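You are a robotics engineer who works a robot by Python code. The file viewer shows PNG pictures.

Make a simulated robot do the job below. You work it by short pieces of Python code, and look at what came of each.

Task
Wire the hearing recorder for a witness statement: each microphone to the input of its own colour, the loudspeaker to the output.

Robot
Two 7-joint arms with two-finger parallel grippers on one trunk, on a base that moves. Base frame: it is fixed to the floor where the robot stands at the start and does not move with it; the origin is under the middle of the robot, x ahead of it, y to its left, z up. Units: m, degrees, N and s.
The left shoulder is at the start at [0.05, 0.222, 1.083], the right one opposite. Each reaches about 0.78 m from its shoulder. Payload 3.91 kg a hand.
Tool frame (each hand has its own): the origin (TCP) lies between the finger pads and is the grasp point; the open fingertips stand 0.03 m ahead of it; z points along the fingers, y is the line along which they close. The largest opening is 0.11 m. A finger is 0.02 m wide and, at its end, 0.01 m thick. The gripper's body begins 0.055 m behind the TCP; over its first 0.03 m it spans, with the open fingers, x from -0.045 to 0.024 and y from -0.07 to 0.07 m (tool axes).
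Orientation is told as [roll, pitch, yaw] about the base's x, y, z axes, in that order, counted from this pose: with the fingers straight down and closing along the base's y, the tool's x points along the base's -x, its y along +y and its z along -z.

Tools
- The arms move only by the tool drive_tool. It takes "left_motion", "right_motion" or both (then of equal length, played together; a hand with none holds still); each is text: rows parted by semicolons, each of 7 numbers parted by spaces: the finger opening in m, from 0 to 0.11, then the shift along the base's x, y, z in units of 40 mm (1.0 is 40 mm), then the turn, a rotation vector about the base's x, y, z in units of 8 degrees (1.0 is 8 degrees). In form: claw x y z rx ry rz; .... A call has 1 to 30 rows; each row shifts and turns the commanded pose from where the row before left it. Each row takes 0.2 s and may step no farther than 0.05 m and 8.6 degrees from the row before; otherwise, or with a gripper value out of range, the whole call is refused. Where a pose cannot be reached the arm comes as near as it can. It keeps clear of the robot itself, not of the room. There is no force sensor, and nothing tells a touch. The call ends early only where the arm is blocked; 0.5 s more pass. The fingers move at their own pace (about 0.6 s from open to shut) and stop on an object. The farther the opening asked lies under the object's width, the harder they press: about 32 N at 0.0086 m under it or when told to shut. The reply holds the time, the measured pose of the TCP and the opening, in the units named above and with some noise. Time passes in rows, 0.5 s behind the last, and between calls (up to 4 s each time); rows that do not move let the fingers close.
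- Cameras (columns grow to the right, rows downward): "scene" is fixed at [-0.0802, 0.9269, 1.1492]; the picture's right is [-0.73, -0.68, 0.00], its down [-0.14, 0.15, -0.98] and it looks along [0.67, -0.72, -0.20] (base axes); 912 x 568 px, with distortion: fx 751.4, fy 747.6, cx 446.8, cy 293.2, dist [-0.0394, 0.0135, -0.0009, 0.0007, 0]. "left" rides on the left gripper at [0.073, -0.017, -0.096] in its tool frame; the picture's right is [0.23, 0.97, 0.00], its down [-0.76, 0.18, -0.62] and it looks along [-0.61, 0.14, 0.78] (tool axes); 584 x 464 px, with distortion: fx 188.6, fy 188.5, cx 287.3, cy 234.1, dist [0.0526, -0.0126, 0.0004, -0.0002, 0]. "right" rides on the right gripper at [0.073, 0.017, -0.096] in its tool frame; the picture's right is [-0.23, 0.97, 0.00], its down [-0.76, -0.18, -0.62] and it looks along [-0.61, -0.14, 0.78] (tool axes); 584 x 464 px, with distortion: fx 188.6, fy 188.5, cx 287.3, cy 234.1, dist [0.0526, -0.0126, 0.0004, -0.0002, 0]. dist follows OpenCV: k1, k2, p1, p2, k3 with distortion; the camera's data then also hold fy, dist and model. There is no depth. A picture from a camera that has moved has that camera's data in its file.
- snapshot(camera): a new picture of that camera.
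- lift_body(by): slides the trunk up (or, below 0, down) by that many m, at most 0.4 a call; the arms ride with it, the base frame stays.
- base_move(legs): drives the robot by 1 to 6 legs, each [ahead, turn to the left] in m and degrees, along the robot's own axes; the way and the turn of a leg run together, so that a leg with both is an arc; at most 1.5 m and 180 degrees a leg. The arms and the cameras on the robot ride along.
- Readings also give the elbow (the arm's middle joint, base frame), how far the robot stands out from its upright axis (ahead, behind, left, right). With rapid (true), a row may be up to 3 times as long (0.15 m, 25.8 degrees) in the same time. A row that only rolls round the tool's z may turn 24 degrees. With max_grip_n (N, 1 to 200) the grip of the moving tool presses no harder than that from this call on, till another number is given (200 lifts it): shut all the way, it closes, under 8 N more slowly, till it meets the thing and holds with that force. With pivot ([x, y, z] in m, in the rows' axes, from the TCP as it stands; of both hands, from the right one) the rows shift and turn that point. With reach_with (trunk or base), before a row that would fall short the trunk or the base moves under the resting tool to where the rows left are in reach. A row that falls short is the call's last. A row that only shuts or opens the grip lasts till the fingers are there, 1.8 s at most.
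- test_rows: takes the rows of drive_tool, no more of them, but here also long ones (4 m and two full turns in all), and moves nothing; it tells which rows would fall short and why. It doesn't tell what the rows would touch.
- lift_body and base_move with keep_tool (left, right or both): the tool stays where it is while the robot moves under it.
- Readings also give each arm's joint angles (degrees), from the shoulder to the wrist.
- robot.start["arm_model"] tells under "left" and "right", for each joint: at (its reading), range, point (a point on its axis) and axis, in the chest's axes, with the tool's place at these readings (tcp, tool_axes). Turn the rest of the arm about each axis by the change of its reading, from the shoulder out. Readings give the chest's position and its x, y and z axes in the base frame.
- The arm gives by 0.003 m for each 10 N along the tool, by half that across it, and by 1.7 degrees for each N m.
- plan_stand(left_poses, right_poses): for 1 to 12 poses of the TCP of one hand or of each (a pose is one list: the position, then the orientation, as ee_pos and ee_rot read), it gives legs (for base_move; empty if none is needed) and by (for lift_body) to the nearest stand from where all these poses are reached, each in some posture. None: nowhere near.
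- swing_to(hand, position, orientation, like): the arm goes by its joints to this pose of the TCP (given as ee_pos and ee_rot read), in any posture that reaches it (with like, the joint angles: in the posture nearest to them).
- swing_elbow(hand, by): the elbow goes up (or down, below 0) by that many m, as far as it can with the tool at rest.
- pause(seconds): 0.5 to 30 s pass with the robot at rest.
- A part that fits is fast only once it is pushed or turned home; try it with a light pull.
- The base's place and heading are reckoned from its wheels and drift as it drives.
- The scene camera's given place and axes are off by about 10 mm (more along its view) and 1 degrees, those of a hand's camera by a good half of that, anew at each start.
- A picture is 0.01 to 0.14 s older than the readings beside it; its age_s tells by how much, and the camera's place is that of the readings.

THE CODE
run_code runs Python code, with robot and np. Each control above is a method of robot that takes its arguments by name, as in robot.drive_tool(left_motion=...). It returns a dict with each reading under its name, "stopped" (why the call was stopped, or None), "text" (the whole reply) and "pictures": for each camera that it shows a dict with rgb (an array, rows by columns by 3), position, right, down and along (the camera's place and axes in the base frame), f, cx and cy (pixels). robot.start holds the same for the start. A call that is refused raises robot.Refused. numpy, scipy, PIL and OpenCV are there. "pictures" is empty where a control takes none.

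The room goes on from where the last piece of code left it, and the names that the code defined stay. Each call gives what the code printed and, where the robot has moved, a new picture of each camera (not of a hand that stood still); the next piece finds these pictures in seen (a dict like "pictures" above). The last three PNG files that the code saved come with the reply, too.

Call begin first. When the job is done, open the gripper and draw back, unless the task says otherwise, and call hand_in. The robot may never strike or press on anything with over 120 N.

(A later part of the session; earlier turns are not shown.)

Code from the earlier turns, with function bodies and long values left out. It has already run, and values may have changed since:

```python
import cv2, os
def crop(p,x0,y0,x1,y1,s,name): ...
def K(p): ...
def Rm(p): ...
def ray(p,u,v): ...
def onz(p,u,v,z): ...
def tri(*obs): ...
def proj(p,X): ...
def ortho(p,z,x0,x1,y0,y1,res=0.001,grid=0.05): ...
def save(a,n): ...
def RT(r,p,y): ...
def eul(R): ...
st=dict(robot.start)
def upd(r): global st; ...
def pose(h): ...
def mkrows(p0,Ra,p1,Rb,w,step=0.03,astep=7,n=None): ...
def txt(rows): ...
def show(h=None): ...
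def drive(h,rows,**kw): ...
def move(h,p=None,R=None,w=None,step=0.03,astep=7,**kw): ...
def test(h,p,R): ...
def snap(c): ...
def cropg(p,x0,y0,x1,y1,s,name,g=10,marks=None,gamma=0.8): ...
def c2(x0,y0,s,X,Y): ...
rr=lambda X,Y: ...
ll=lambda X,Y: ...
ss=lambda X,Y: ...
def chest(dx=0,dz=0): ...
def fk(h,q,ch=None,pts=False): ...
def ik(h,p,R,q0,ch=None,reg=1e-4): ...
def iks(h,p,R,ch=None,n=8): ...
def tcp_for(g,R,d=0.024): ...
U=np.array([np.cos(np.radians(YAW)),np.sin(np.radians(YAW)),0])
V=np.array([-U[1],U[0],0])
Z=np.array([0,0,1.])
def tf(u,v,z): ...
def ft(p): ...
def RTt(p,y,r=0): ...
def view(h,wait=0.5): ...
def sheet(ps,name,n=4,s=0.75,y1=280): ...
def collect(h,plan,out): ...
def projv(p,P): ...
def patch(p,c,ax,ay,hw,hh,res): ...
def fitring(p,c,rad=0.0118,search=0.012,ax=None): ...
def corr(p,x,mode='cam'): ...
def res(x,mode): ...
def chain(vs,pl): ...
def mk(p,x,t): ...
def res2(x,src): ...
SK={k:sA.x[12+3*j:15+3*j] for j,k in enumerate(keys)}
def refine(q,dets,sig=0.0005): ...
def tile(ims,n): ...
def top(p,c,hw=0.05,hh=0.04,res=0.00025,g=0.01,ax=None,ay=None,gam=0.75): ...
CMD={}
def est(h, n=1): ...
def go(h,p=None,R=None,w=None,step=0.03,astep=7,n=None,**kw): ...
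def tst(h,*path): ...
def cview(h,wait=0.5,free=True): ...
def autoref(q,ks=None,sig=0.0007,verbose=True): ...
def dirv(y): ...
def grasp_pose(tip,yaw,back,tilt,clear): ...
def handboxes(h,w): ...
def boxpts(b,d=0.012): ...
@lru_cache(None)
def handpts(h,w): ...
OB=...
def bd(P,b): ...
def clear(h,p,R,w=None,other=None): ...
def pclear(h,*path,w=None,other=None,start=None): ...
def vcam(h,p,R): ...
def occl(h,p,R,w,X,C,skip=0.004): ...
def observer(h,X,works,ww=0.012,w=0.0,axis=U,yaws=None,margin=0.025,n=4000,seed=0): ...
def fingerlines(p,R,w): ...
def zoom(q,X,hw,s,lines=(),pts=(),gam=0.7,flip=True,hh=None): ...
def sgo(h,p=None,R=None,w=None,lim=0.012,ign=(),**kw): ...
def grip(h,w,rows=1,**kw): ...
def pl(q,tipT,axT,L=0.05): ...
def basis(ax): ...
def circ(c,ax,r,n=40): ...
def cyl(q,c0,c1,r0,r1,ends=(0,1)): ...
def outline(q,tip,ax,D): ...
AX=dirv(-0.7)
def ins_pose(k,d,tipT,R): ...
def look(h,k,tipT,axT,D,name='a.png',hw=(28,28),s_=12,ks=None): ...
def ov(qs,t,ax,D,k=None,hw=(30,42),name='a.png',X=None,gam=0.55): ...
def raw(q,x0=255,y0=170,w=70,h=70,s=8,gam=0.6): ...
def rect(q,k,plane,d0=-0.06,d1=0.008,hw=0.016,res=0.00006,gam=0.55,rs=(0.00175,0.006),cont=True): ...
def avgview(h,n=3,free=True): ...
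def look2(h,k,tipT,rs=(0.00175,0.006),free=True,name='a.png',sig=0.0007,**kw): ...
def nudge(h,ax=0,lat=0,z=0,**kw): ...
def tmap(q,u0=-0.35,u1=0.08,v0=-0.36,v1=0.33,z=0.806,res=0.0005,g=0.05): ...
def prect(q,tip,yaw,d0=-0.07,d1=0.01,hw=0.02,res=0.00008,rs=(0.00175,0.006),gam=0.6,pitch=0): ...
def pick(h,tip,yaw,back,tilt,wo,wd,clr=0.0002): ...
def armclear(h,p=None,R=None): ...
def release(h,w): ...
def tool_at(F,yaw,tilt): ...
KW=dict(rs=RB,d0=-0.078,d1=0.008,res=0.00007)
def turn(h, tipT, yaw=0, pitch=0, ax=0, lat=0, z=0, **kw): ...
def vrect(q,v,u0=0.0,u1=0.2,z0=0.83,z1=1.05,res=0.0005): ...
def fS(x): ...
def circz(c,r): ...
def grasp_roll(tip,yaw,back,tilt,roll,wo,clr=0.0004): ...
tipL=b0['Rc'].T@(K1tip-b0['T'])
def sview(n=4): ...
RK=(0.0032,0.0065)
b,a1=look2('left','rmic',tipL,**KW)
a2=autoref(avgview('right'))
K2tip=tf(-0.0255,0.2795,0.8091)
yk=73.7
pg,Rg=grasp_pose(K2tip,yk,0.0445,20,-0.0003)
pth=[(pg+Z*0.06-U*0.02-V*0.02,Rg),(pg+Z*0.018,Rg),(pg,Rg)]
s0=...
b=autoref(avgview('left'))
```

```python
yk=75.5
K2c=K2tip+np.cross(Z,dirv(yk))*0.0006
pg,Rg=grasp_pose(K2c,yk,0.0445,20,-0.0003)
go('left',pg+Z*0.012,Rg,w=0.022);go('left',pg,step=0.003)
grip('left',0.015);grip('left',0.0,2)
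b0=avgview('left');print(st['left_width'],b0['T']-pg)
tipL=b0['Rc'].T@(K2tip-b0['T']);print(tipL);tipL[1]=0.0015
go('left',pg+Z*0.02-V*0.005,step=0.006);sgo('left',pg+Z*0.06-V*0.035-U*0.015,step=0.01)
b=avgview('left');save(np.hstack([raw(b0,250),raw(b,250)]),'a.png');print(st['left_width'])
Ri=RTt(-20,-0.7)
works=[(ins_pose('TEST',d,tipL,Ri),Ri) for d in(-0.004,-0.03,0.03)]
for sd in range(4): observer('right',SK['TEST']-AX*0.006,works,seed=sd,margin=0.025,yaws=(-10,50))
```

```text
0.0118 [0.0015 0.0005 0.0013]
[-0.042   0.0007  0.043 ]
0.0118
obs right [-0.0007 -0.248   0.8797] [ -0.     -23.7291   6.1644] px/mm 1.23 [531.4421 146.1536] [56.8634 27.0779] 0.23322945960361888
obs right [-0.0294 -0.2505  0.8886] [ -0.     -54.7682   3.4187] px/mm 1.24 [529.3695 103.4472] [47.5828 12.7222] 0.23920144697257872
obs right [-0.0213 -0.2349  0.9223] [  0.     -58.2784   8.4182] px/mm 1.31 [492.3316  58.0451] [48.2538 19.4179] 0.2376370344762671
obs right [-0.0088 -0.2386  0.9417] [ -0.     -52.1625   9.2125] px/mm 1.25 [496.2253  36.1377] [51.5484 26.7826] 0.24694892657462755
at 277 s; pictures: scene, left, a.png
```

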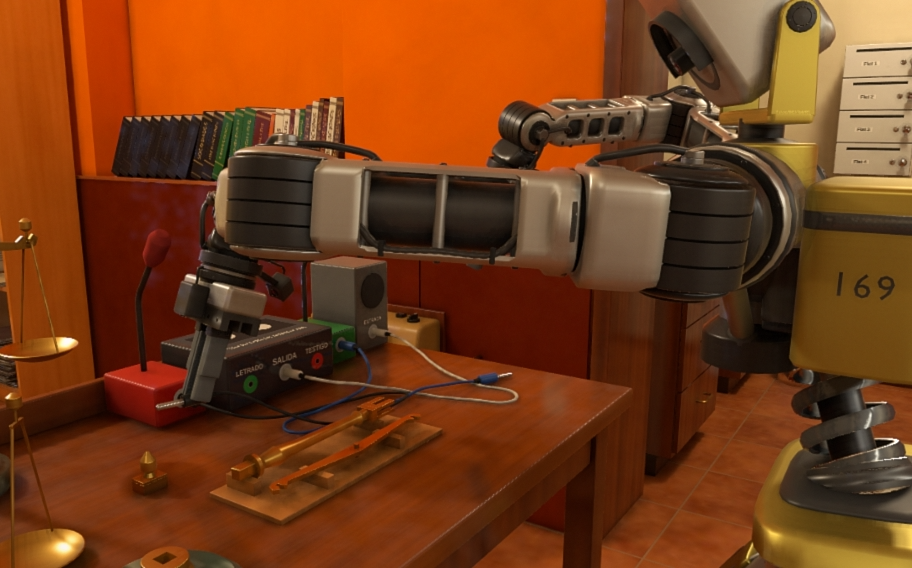

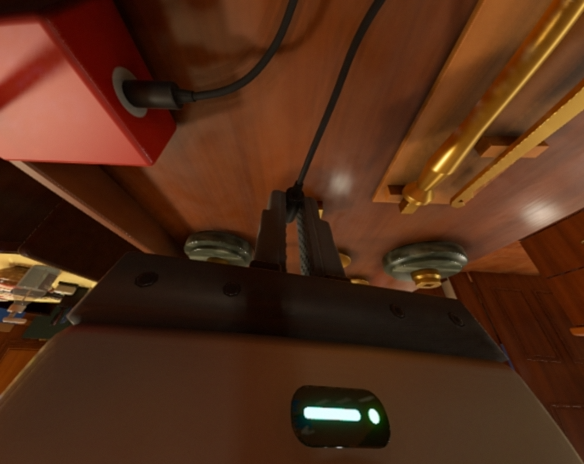

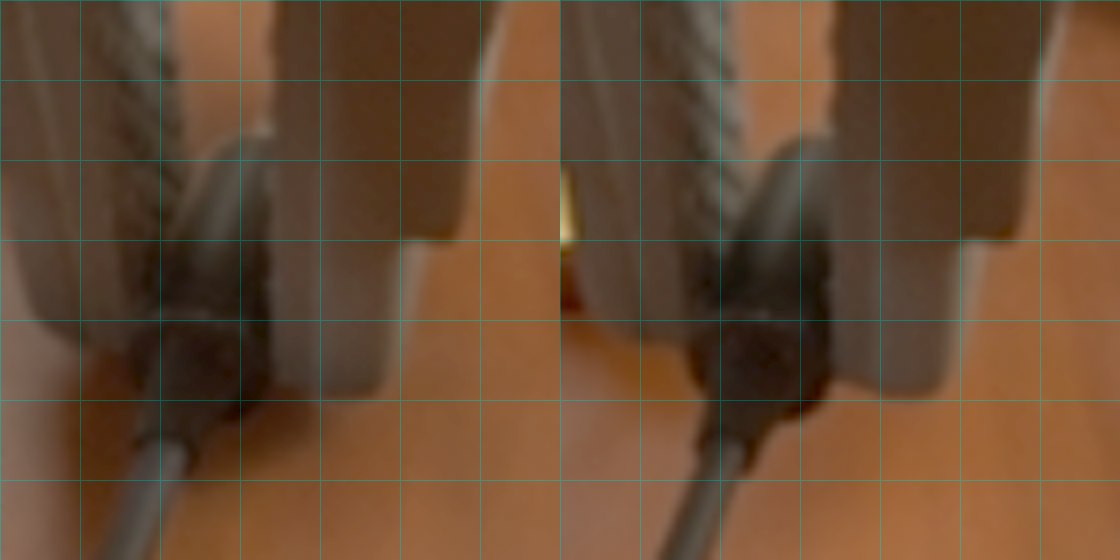

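```python
sgo('left',*tool_at(tf(-0.045,0.17,0.905),35,20),step=0.012,astep=5,lim=0.02)
sgo('left',*tool_at(tf(-0.035,0.11,0.92),0,20),step=0.012,astep=5,lim=0.02)
s1=view('scene')
sgo('left',*tool_at(tf(-0.035,0.04,0.925),-10,20),step=0.012,astep=5,lim=0.02)
cropg(s1,130,270,560,500,3,'a.png',g=0)
a=avgview('right');save(tmap(a),'b.png')
```

```text
at 284 s; pictures: scene, left, a.png, b.png
```

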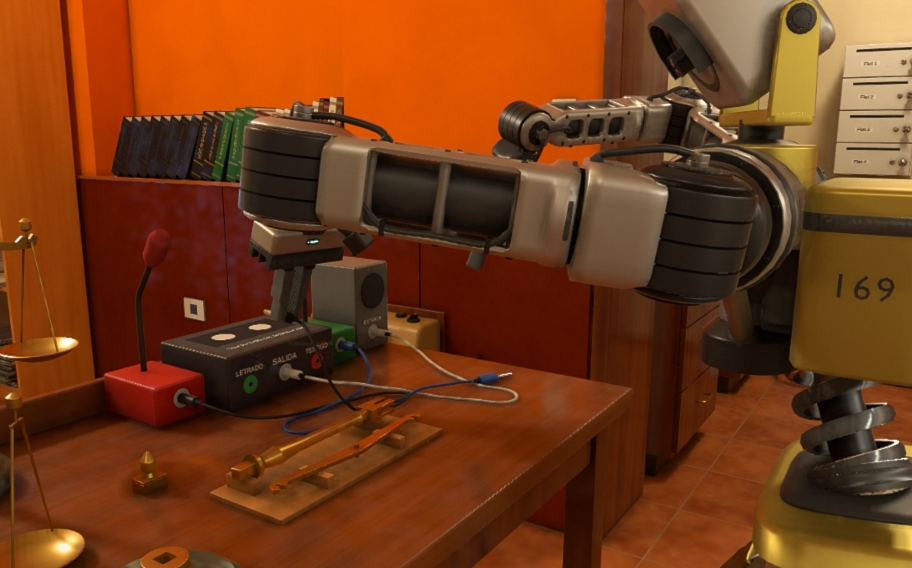

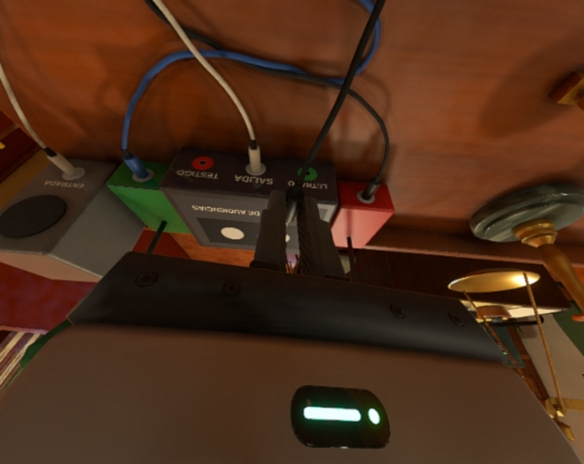

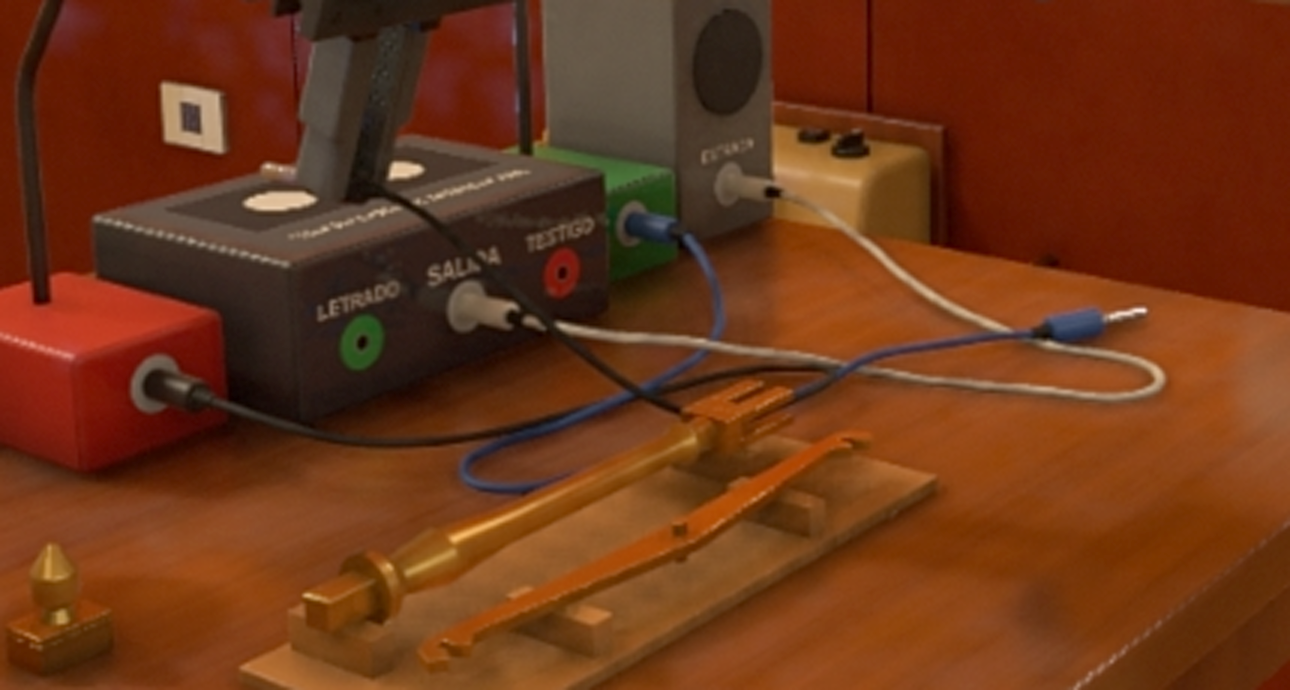

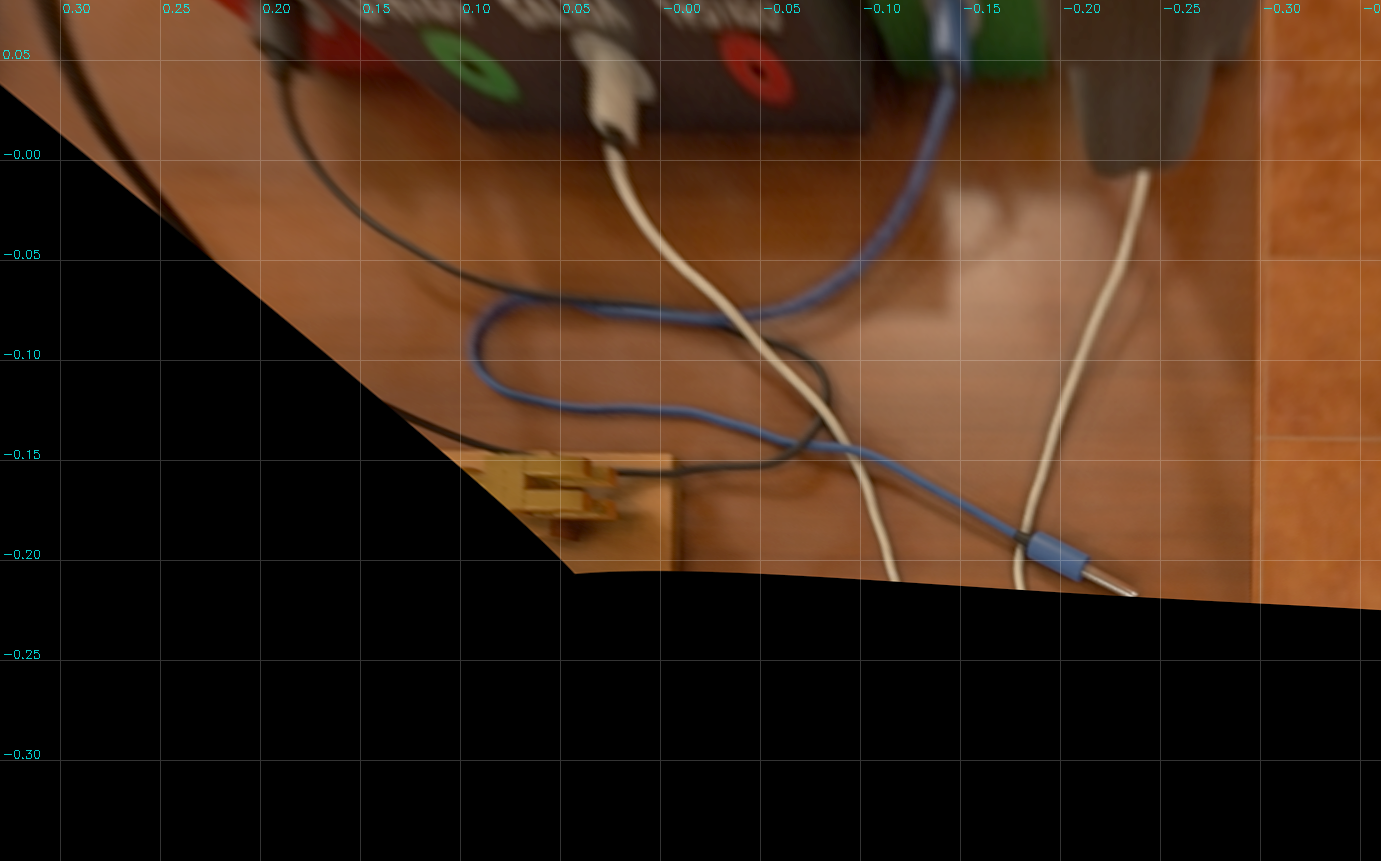

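```python
pth=[(tf(-0.16,-0.15,0.94),RTt(-25,42))]
if tst('right',*pth):
    sgo('right',*pth[0],lim=0.03)
    a=avgview('right');z=cv2.resize(a['rgb'][:290],None,fx=2.3,fy=2.3,interpolation=cv2.INTER_CUBIC)[::-1,::-1];save(np.ascontiguousarray((255*(z/255.)**0.7).astype(np.uint8)),'a.png')
```

```text
right 4 every row is in reach
at 286 s; pictures: scene, right, a.png
```

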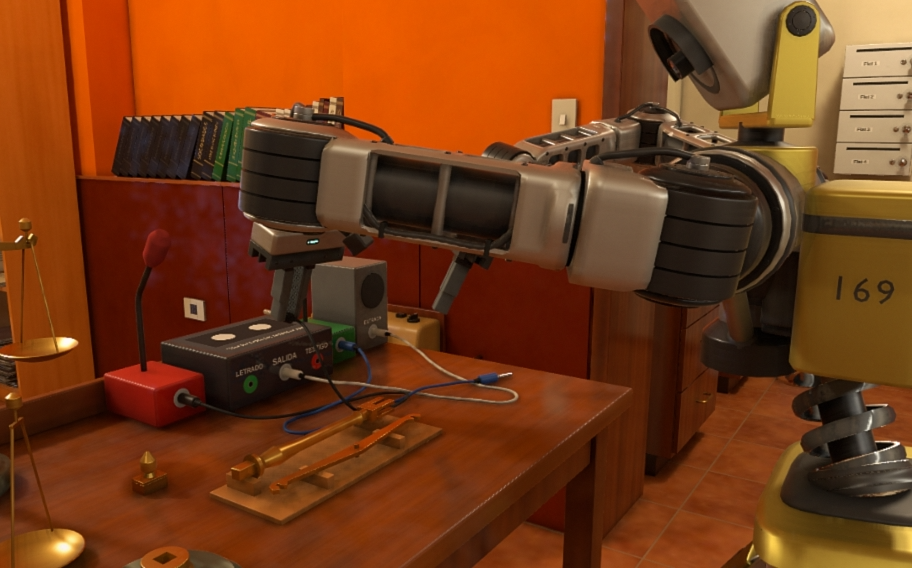

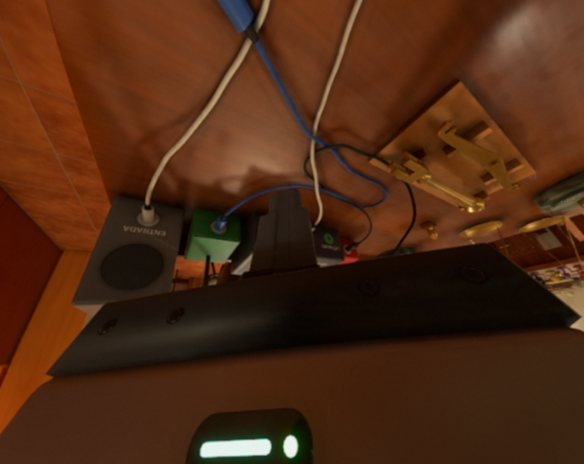

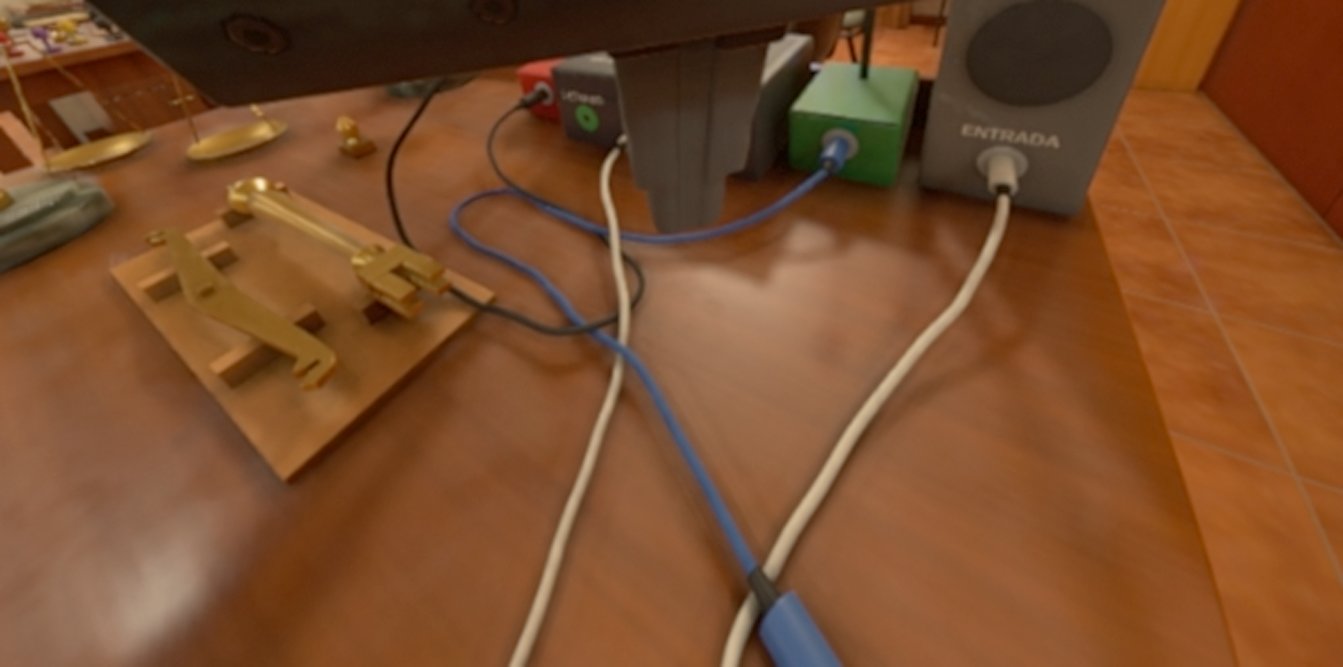

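```python
po,Ro=tf(-0.015,-0.24,0.92),RTt(-52,16)
print(projv(vcam('right',po,Ro),SK['TEST']),[{k:round(float(v),3) for k,v in clear('right',po,Ro,0.0,wk).items() if v<0.05} for wk in works])
sgo('right',tf(-0.08,-0.25,0.95),RTt(-45,20),lim=0.02);sgo('right',po,Ro,step=0.02,lim=0.02)
pth=[tool_at(tf(-0.035,-0.066,0.915),-15,20),tool_at(tf(-0.045,-0.068,0.865),-8,20),(ins_pose('TEST',-0.008,tipL,Ri)+Z*0.002,Ri),(ins_pose('TEST',-0.005,tipL,Ri),Ri)]
if tst('left',*pth,works[2]):
    for x in pth: sgo('left',*x,step=0.01,astep=4,lim=0.018)
    b,a=look2('left','TEST',tipL,**KW)
```

```text
[455.7413 100.199 ] [{'spk': 0.032, 'hand': 0.039}, {'spk': 0.032, 'hand': 0.042}, {'spk': 0.032, 'hand': 0.042}]
left 8 every row is in reach
ref left [ 0.6 -0.5 -0. ] [('LET', [-0.0, 0.0])]
no rings
tip-socket (ax,lat,z) mm [-3.6 -0.4  1.7] cmd [-5. -0.  0.] w 0.0118 rot err [0.25 0.37 0.08]
at 295 s; pictures: scene, right, left, a.png
```

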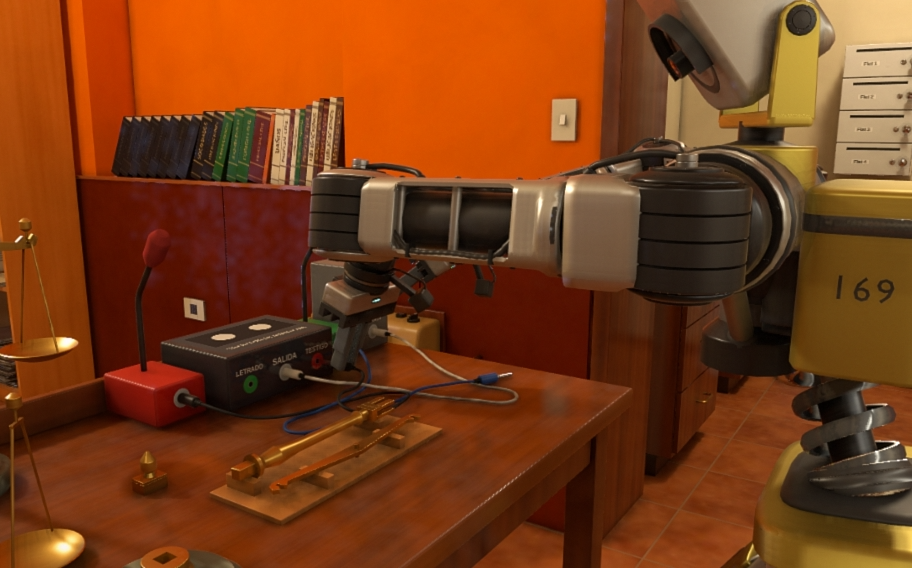

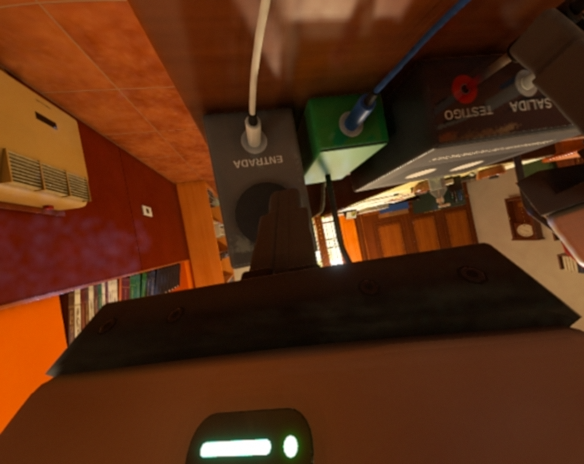

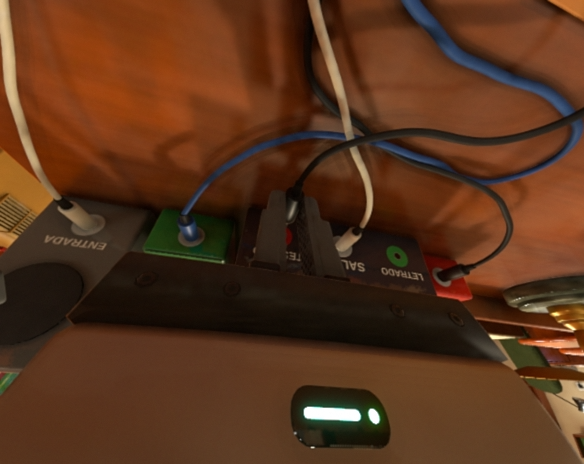

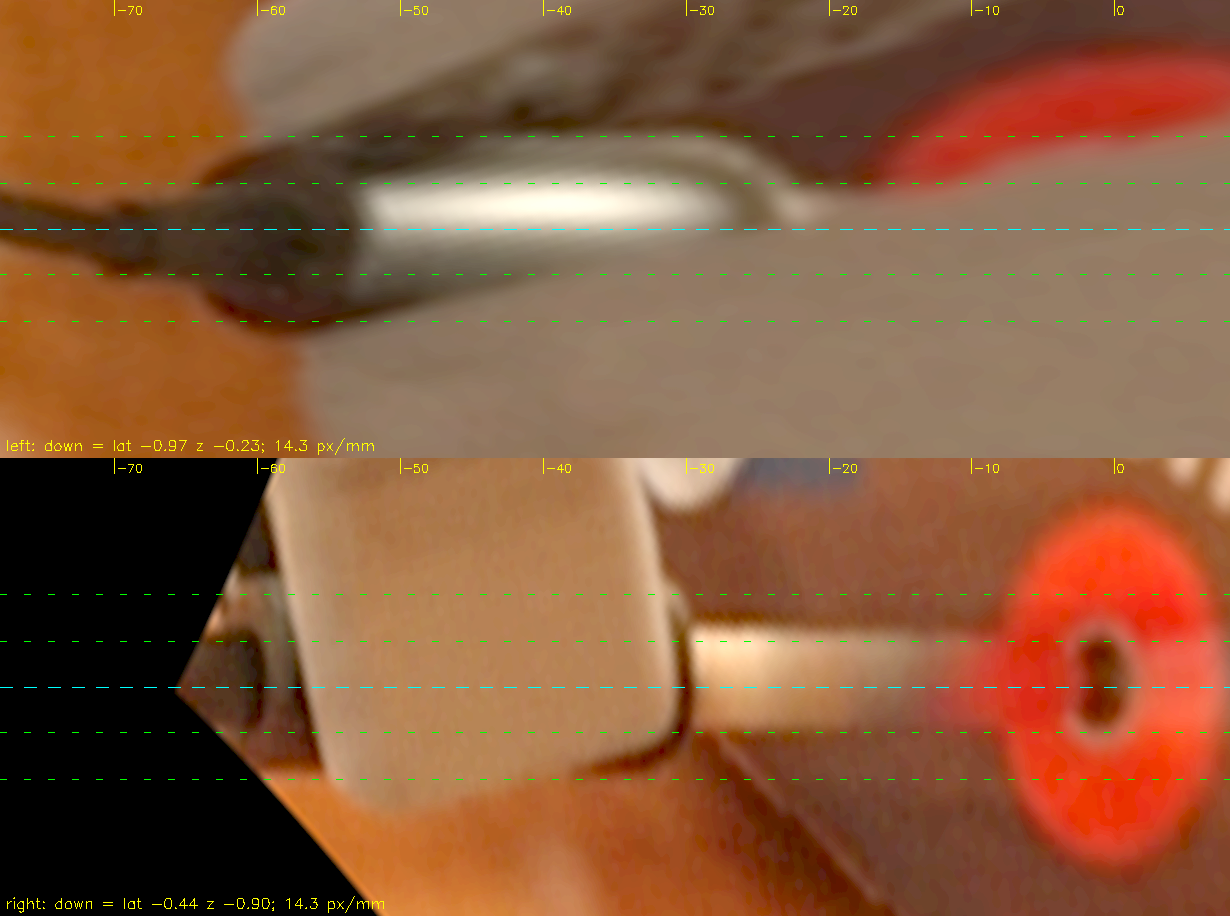

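```python
turn('left',tipL,yaw=-1.0,pitch=1.2,ax=2,lat=0.1,z=-0.1,n=2)
b,a=look2('left','TEST',tipL,**KW)
```

```text
ref left [ 0.6 -0.3  0.4] [('LET', [-0.0, 0.0])]
no rings
tip-socket (ax,lat,z) mm [-1.3  0.4  1.6] cmd [-3.   0.1 -0.1] w 0.0118 rot err [-0.01  0.18  0.34]
at 297 s; pictures: scene, a.png
```

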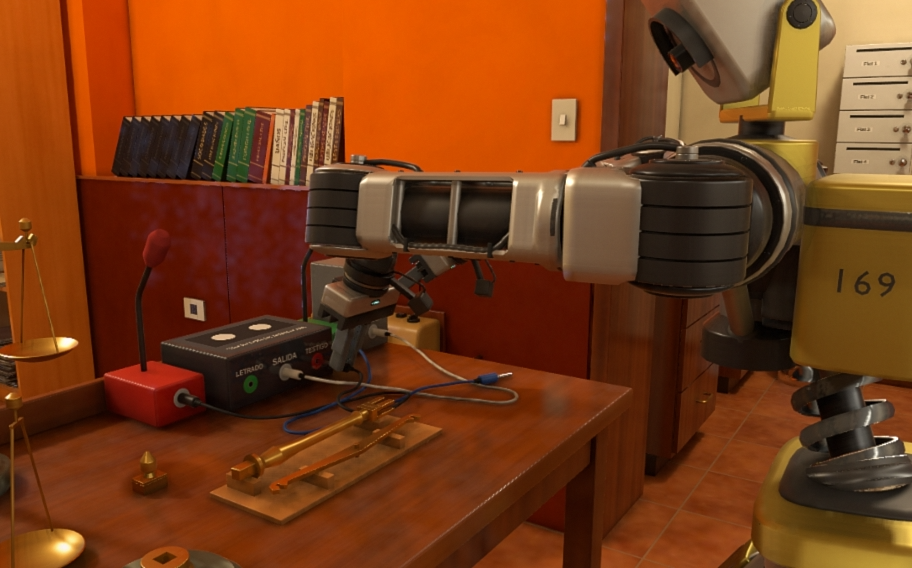

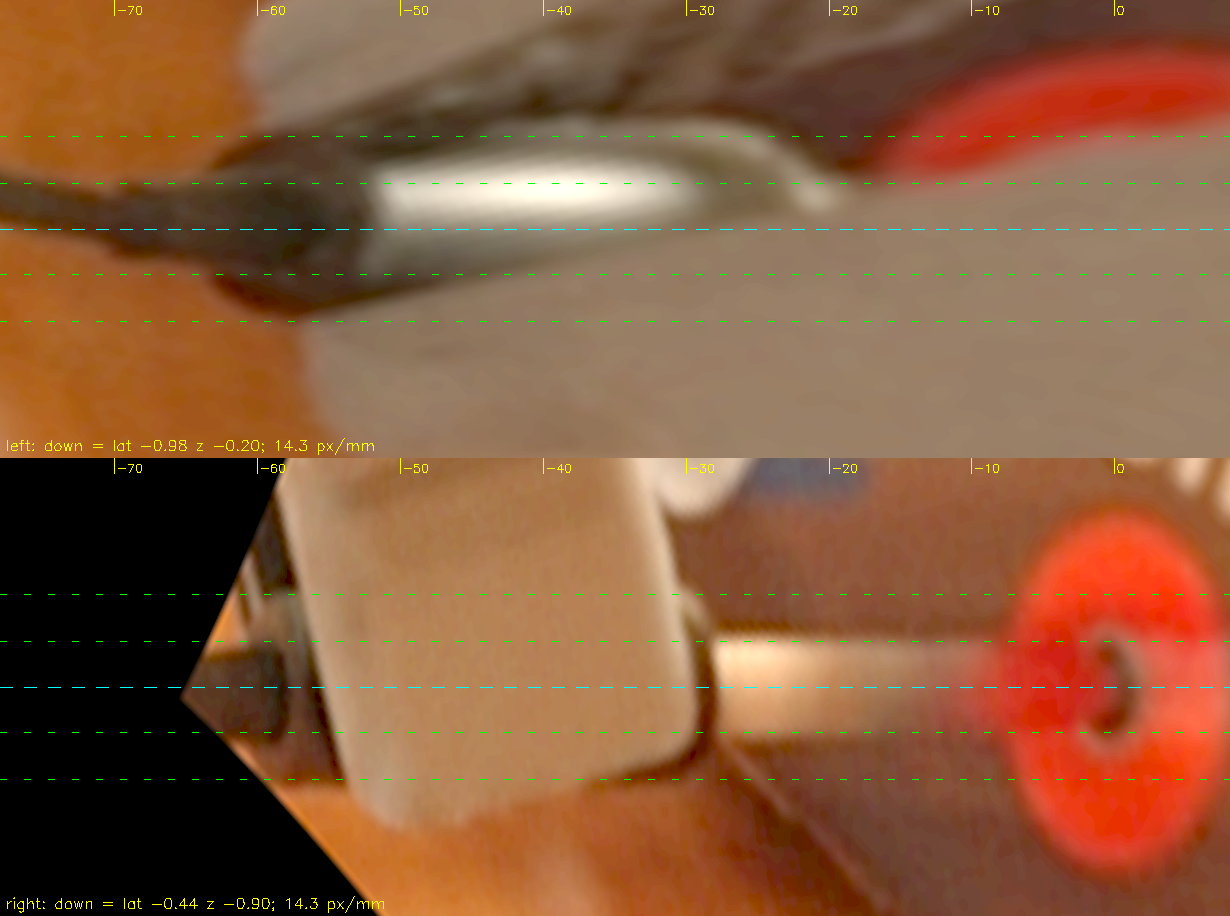

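```python
nudge('left',12,-0.2,0,n=7)
b,a=look2('left','TEST',tipL,**KW)
```

```text
ref left [ 0.3 -0.   0.4] [('LET', [-0.0, 0.0])]
ref right [0.1 0.1 0.4] [('TEST', [0.0, 0.0])]
tip-socket (ax,lat,z) mm [9.7 0.3 1.3] cmd [ 9.  -0.1 -0.1] w 0.0118 rot err [0.1  0.42 0.53]
at 300 s; pictures: scene, left, a.png
```

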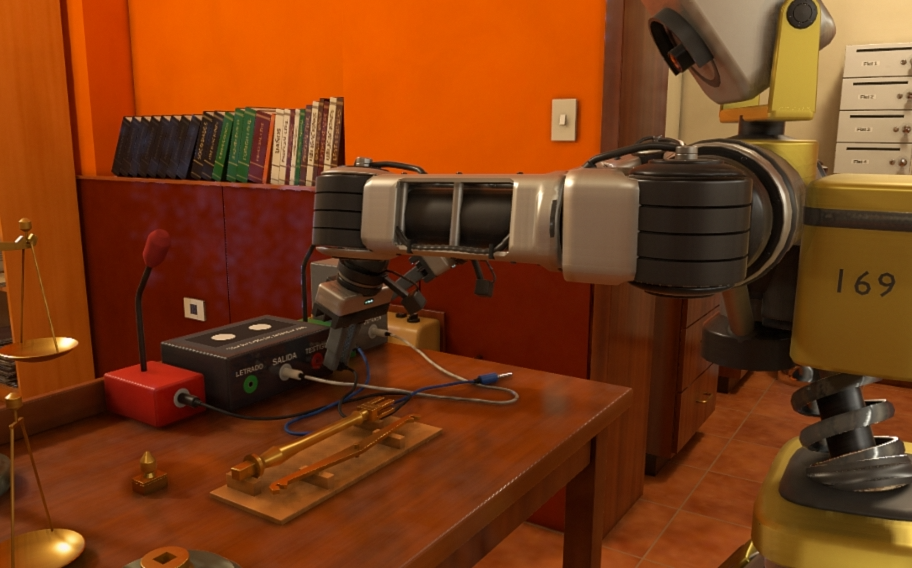

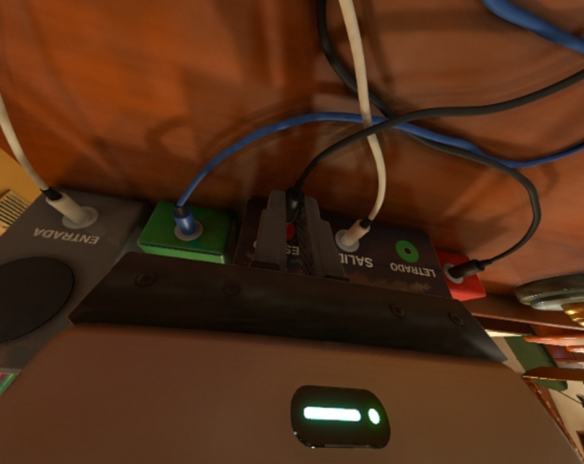

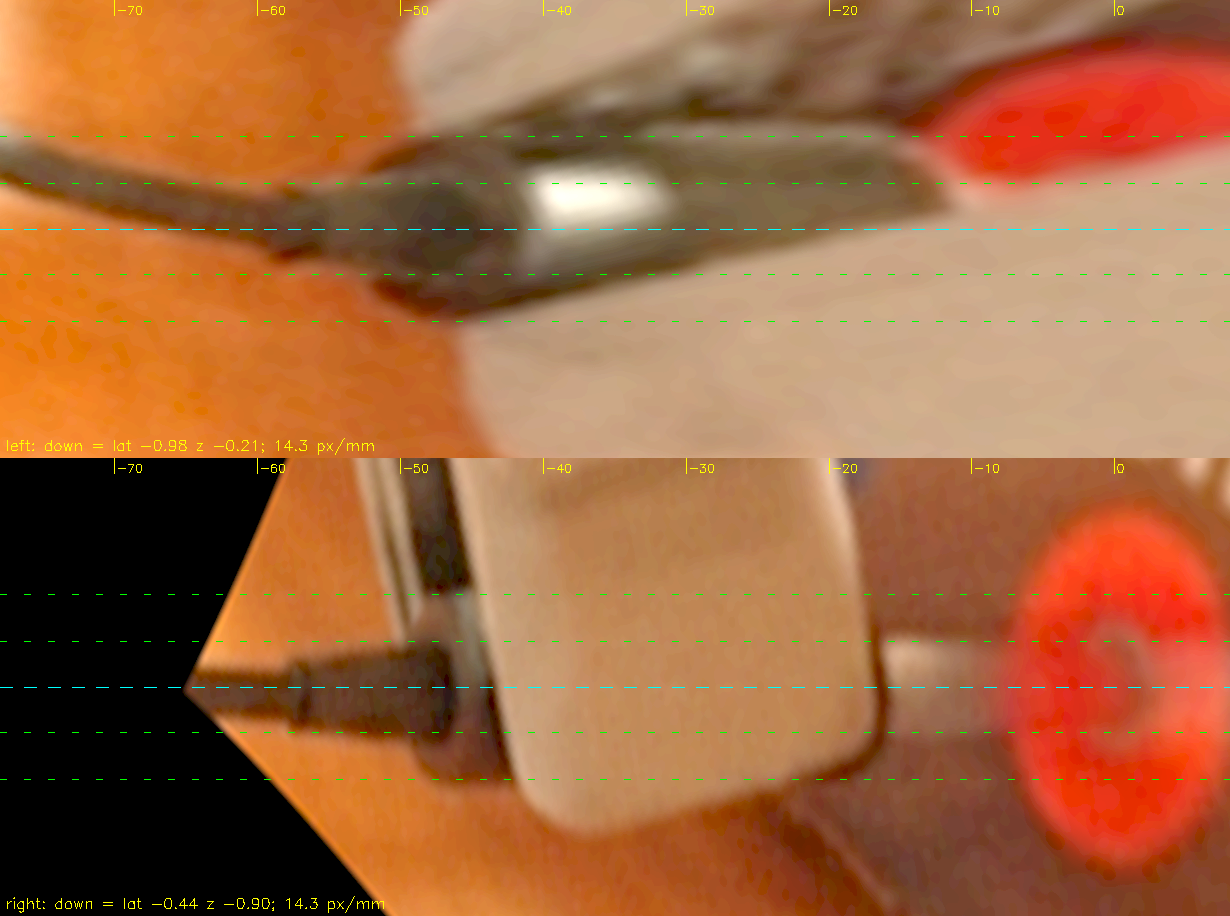

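```python
nudge('left',23.5,0,-0.4,n=13)
b,a1=look2('left','TEST',tipL,**KW)
nudge('left',3,0,0,n=3)
b,a2=look2('left','TEST',tipL,**KW)
save(np.vstack([rect(x,'TEST','side',**KW) for x in(a1,a2)]),'a.png')
```

```text
pose error left [-0.0035  0.0001  0.0035] 1.1622658925151637
ref left [-0.2  0.1 -0. ] [('LET', [0.0, -0.0])]
no rings
tip-socket (ax,lat,z) mm [29.9  0.7  0.9] cmd [32.5 -0.1 -0.5] w 0.0118 rot err [0.2  0.99 0.35]
pose error left [-0.0054 -0.0008  0.0041] 1.4054257318461782
ref left [-0.7  0.  -0.7] [('LET', [0.0, -0.0])]
no rings
tip-socket (ax,lat,z) mm [30.3  0.8  0.5] cmd [35.5 -0.1 -0.5] w 0.0118 rot err [0.28 1.44 0.31]
at 306 s; pictures: scene, left, a.png
```

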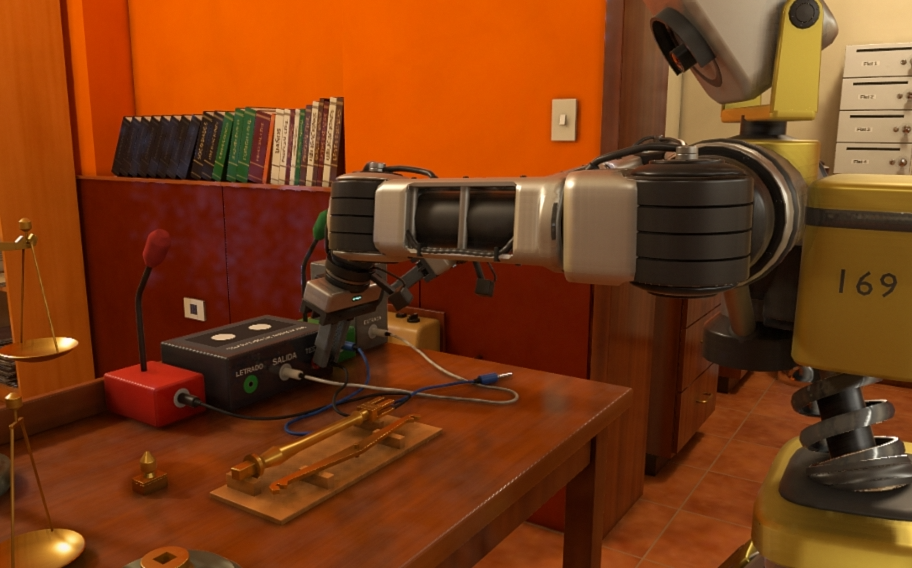

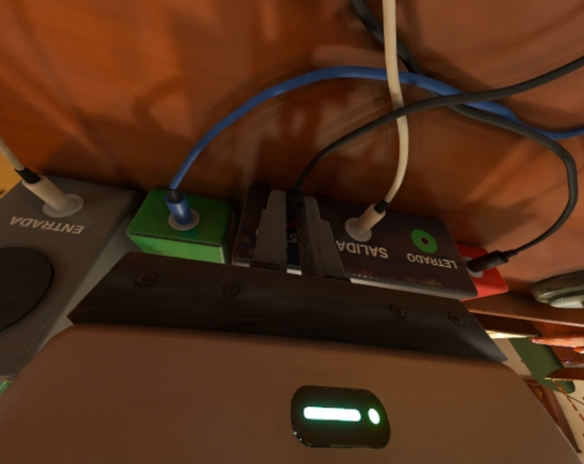

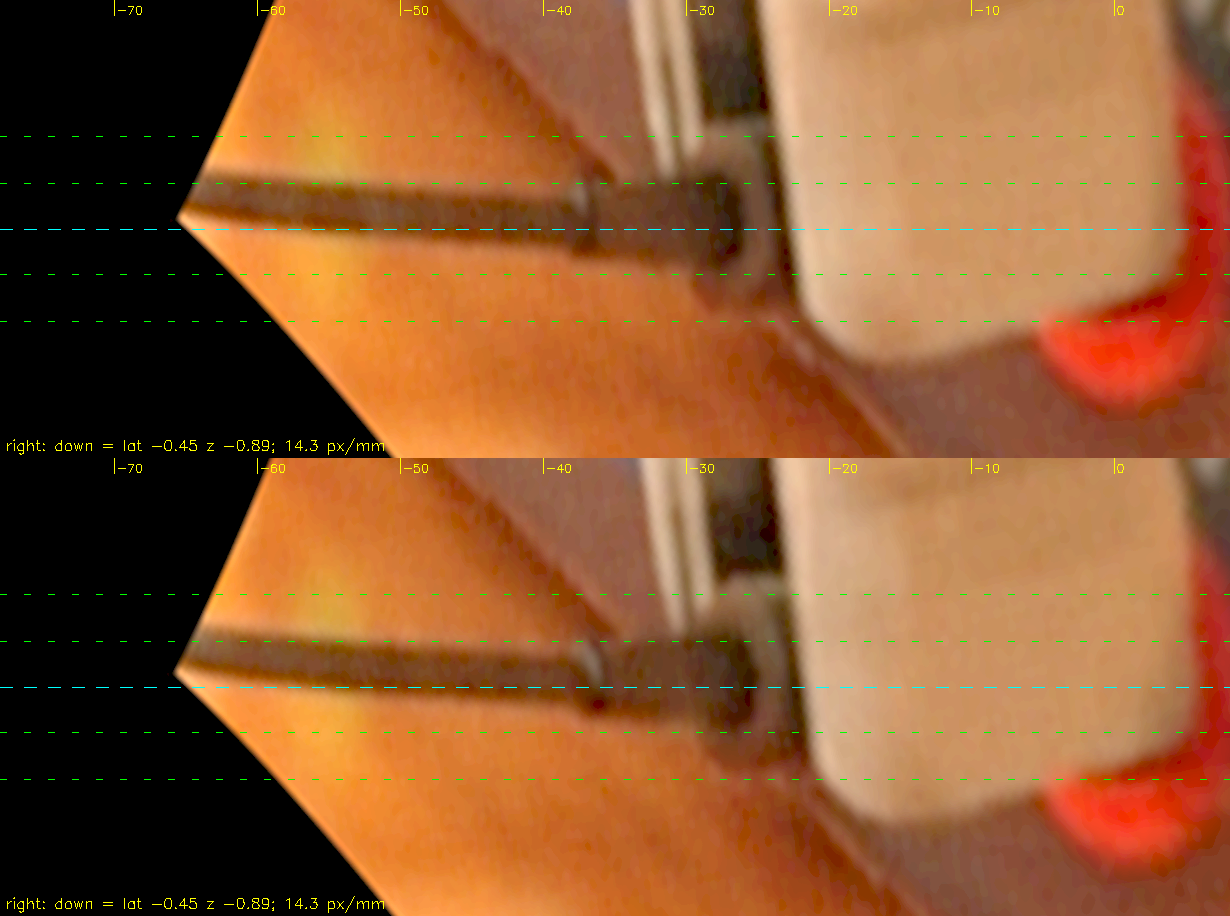

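```python
nudge('left',-8.2,0,0,n=4)
b,a1=look2('left','TEST',tipL,**KW)
nudge('left',1.1,0,0)
grip('left',0.026,2);sgo('left',CMD['left'][0]+Z*0.045-AX*0.018,step=0.01,lim=0.004)
a2=autoref(avgview('right'))
save(np.vstack([rect(x,'TEST','side',**KW) for x in(a1,a2)]),'a.png')
sgo('left',CMD['left'][0]+Z*0.05-U*0.05+V*0.03);sgo('left',tf(-0.15,0.05,1.0),RTt(-12,-15),w=0.11)
sgo('right',CMD['right'][0]+Z*0.04-U*0.06);sgo('right',tf(-0.19,-0.22,0.97),RTt(-15,15),w=0.11)
b=autoref(avgview('left'));a=autoref(avgview('right'));save(tmap(b),'b.png');save(tmap(a),'c.png')
```

```text
ref left [ 1.2 -0.3  0.7] [('LET', [-0.0, 0.0])]
no rings
tip-socket (ax,lat,z) mm [29.3 -0.2  1.6] cmd [27.3 -0.1 -0.5] w 0.0118 rot err [-0.05  0.41  0.12]
no rings
pose error left [0.0014 0.0014 0.0054] 0.20021311065507585
no rings
no rings
at 317 s; pictures: scene, right, left, a.png, b.png, c.png
```

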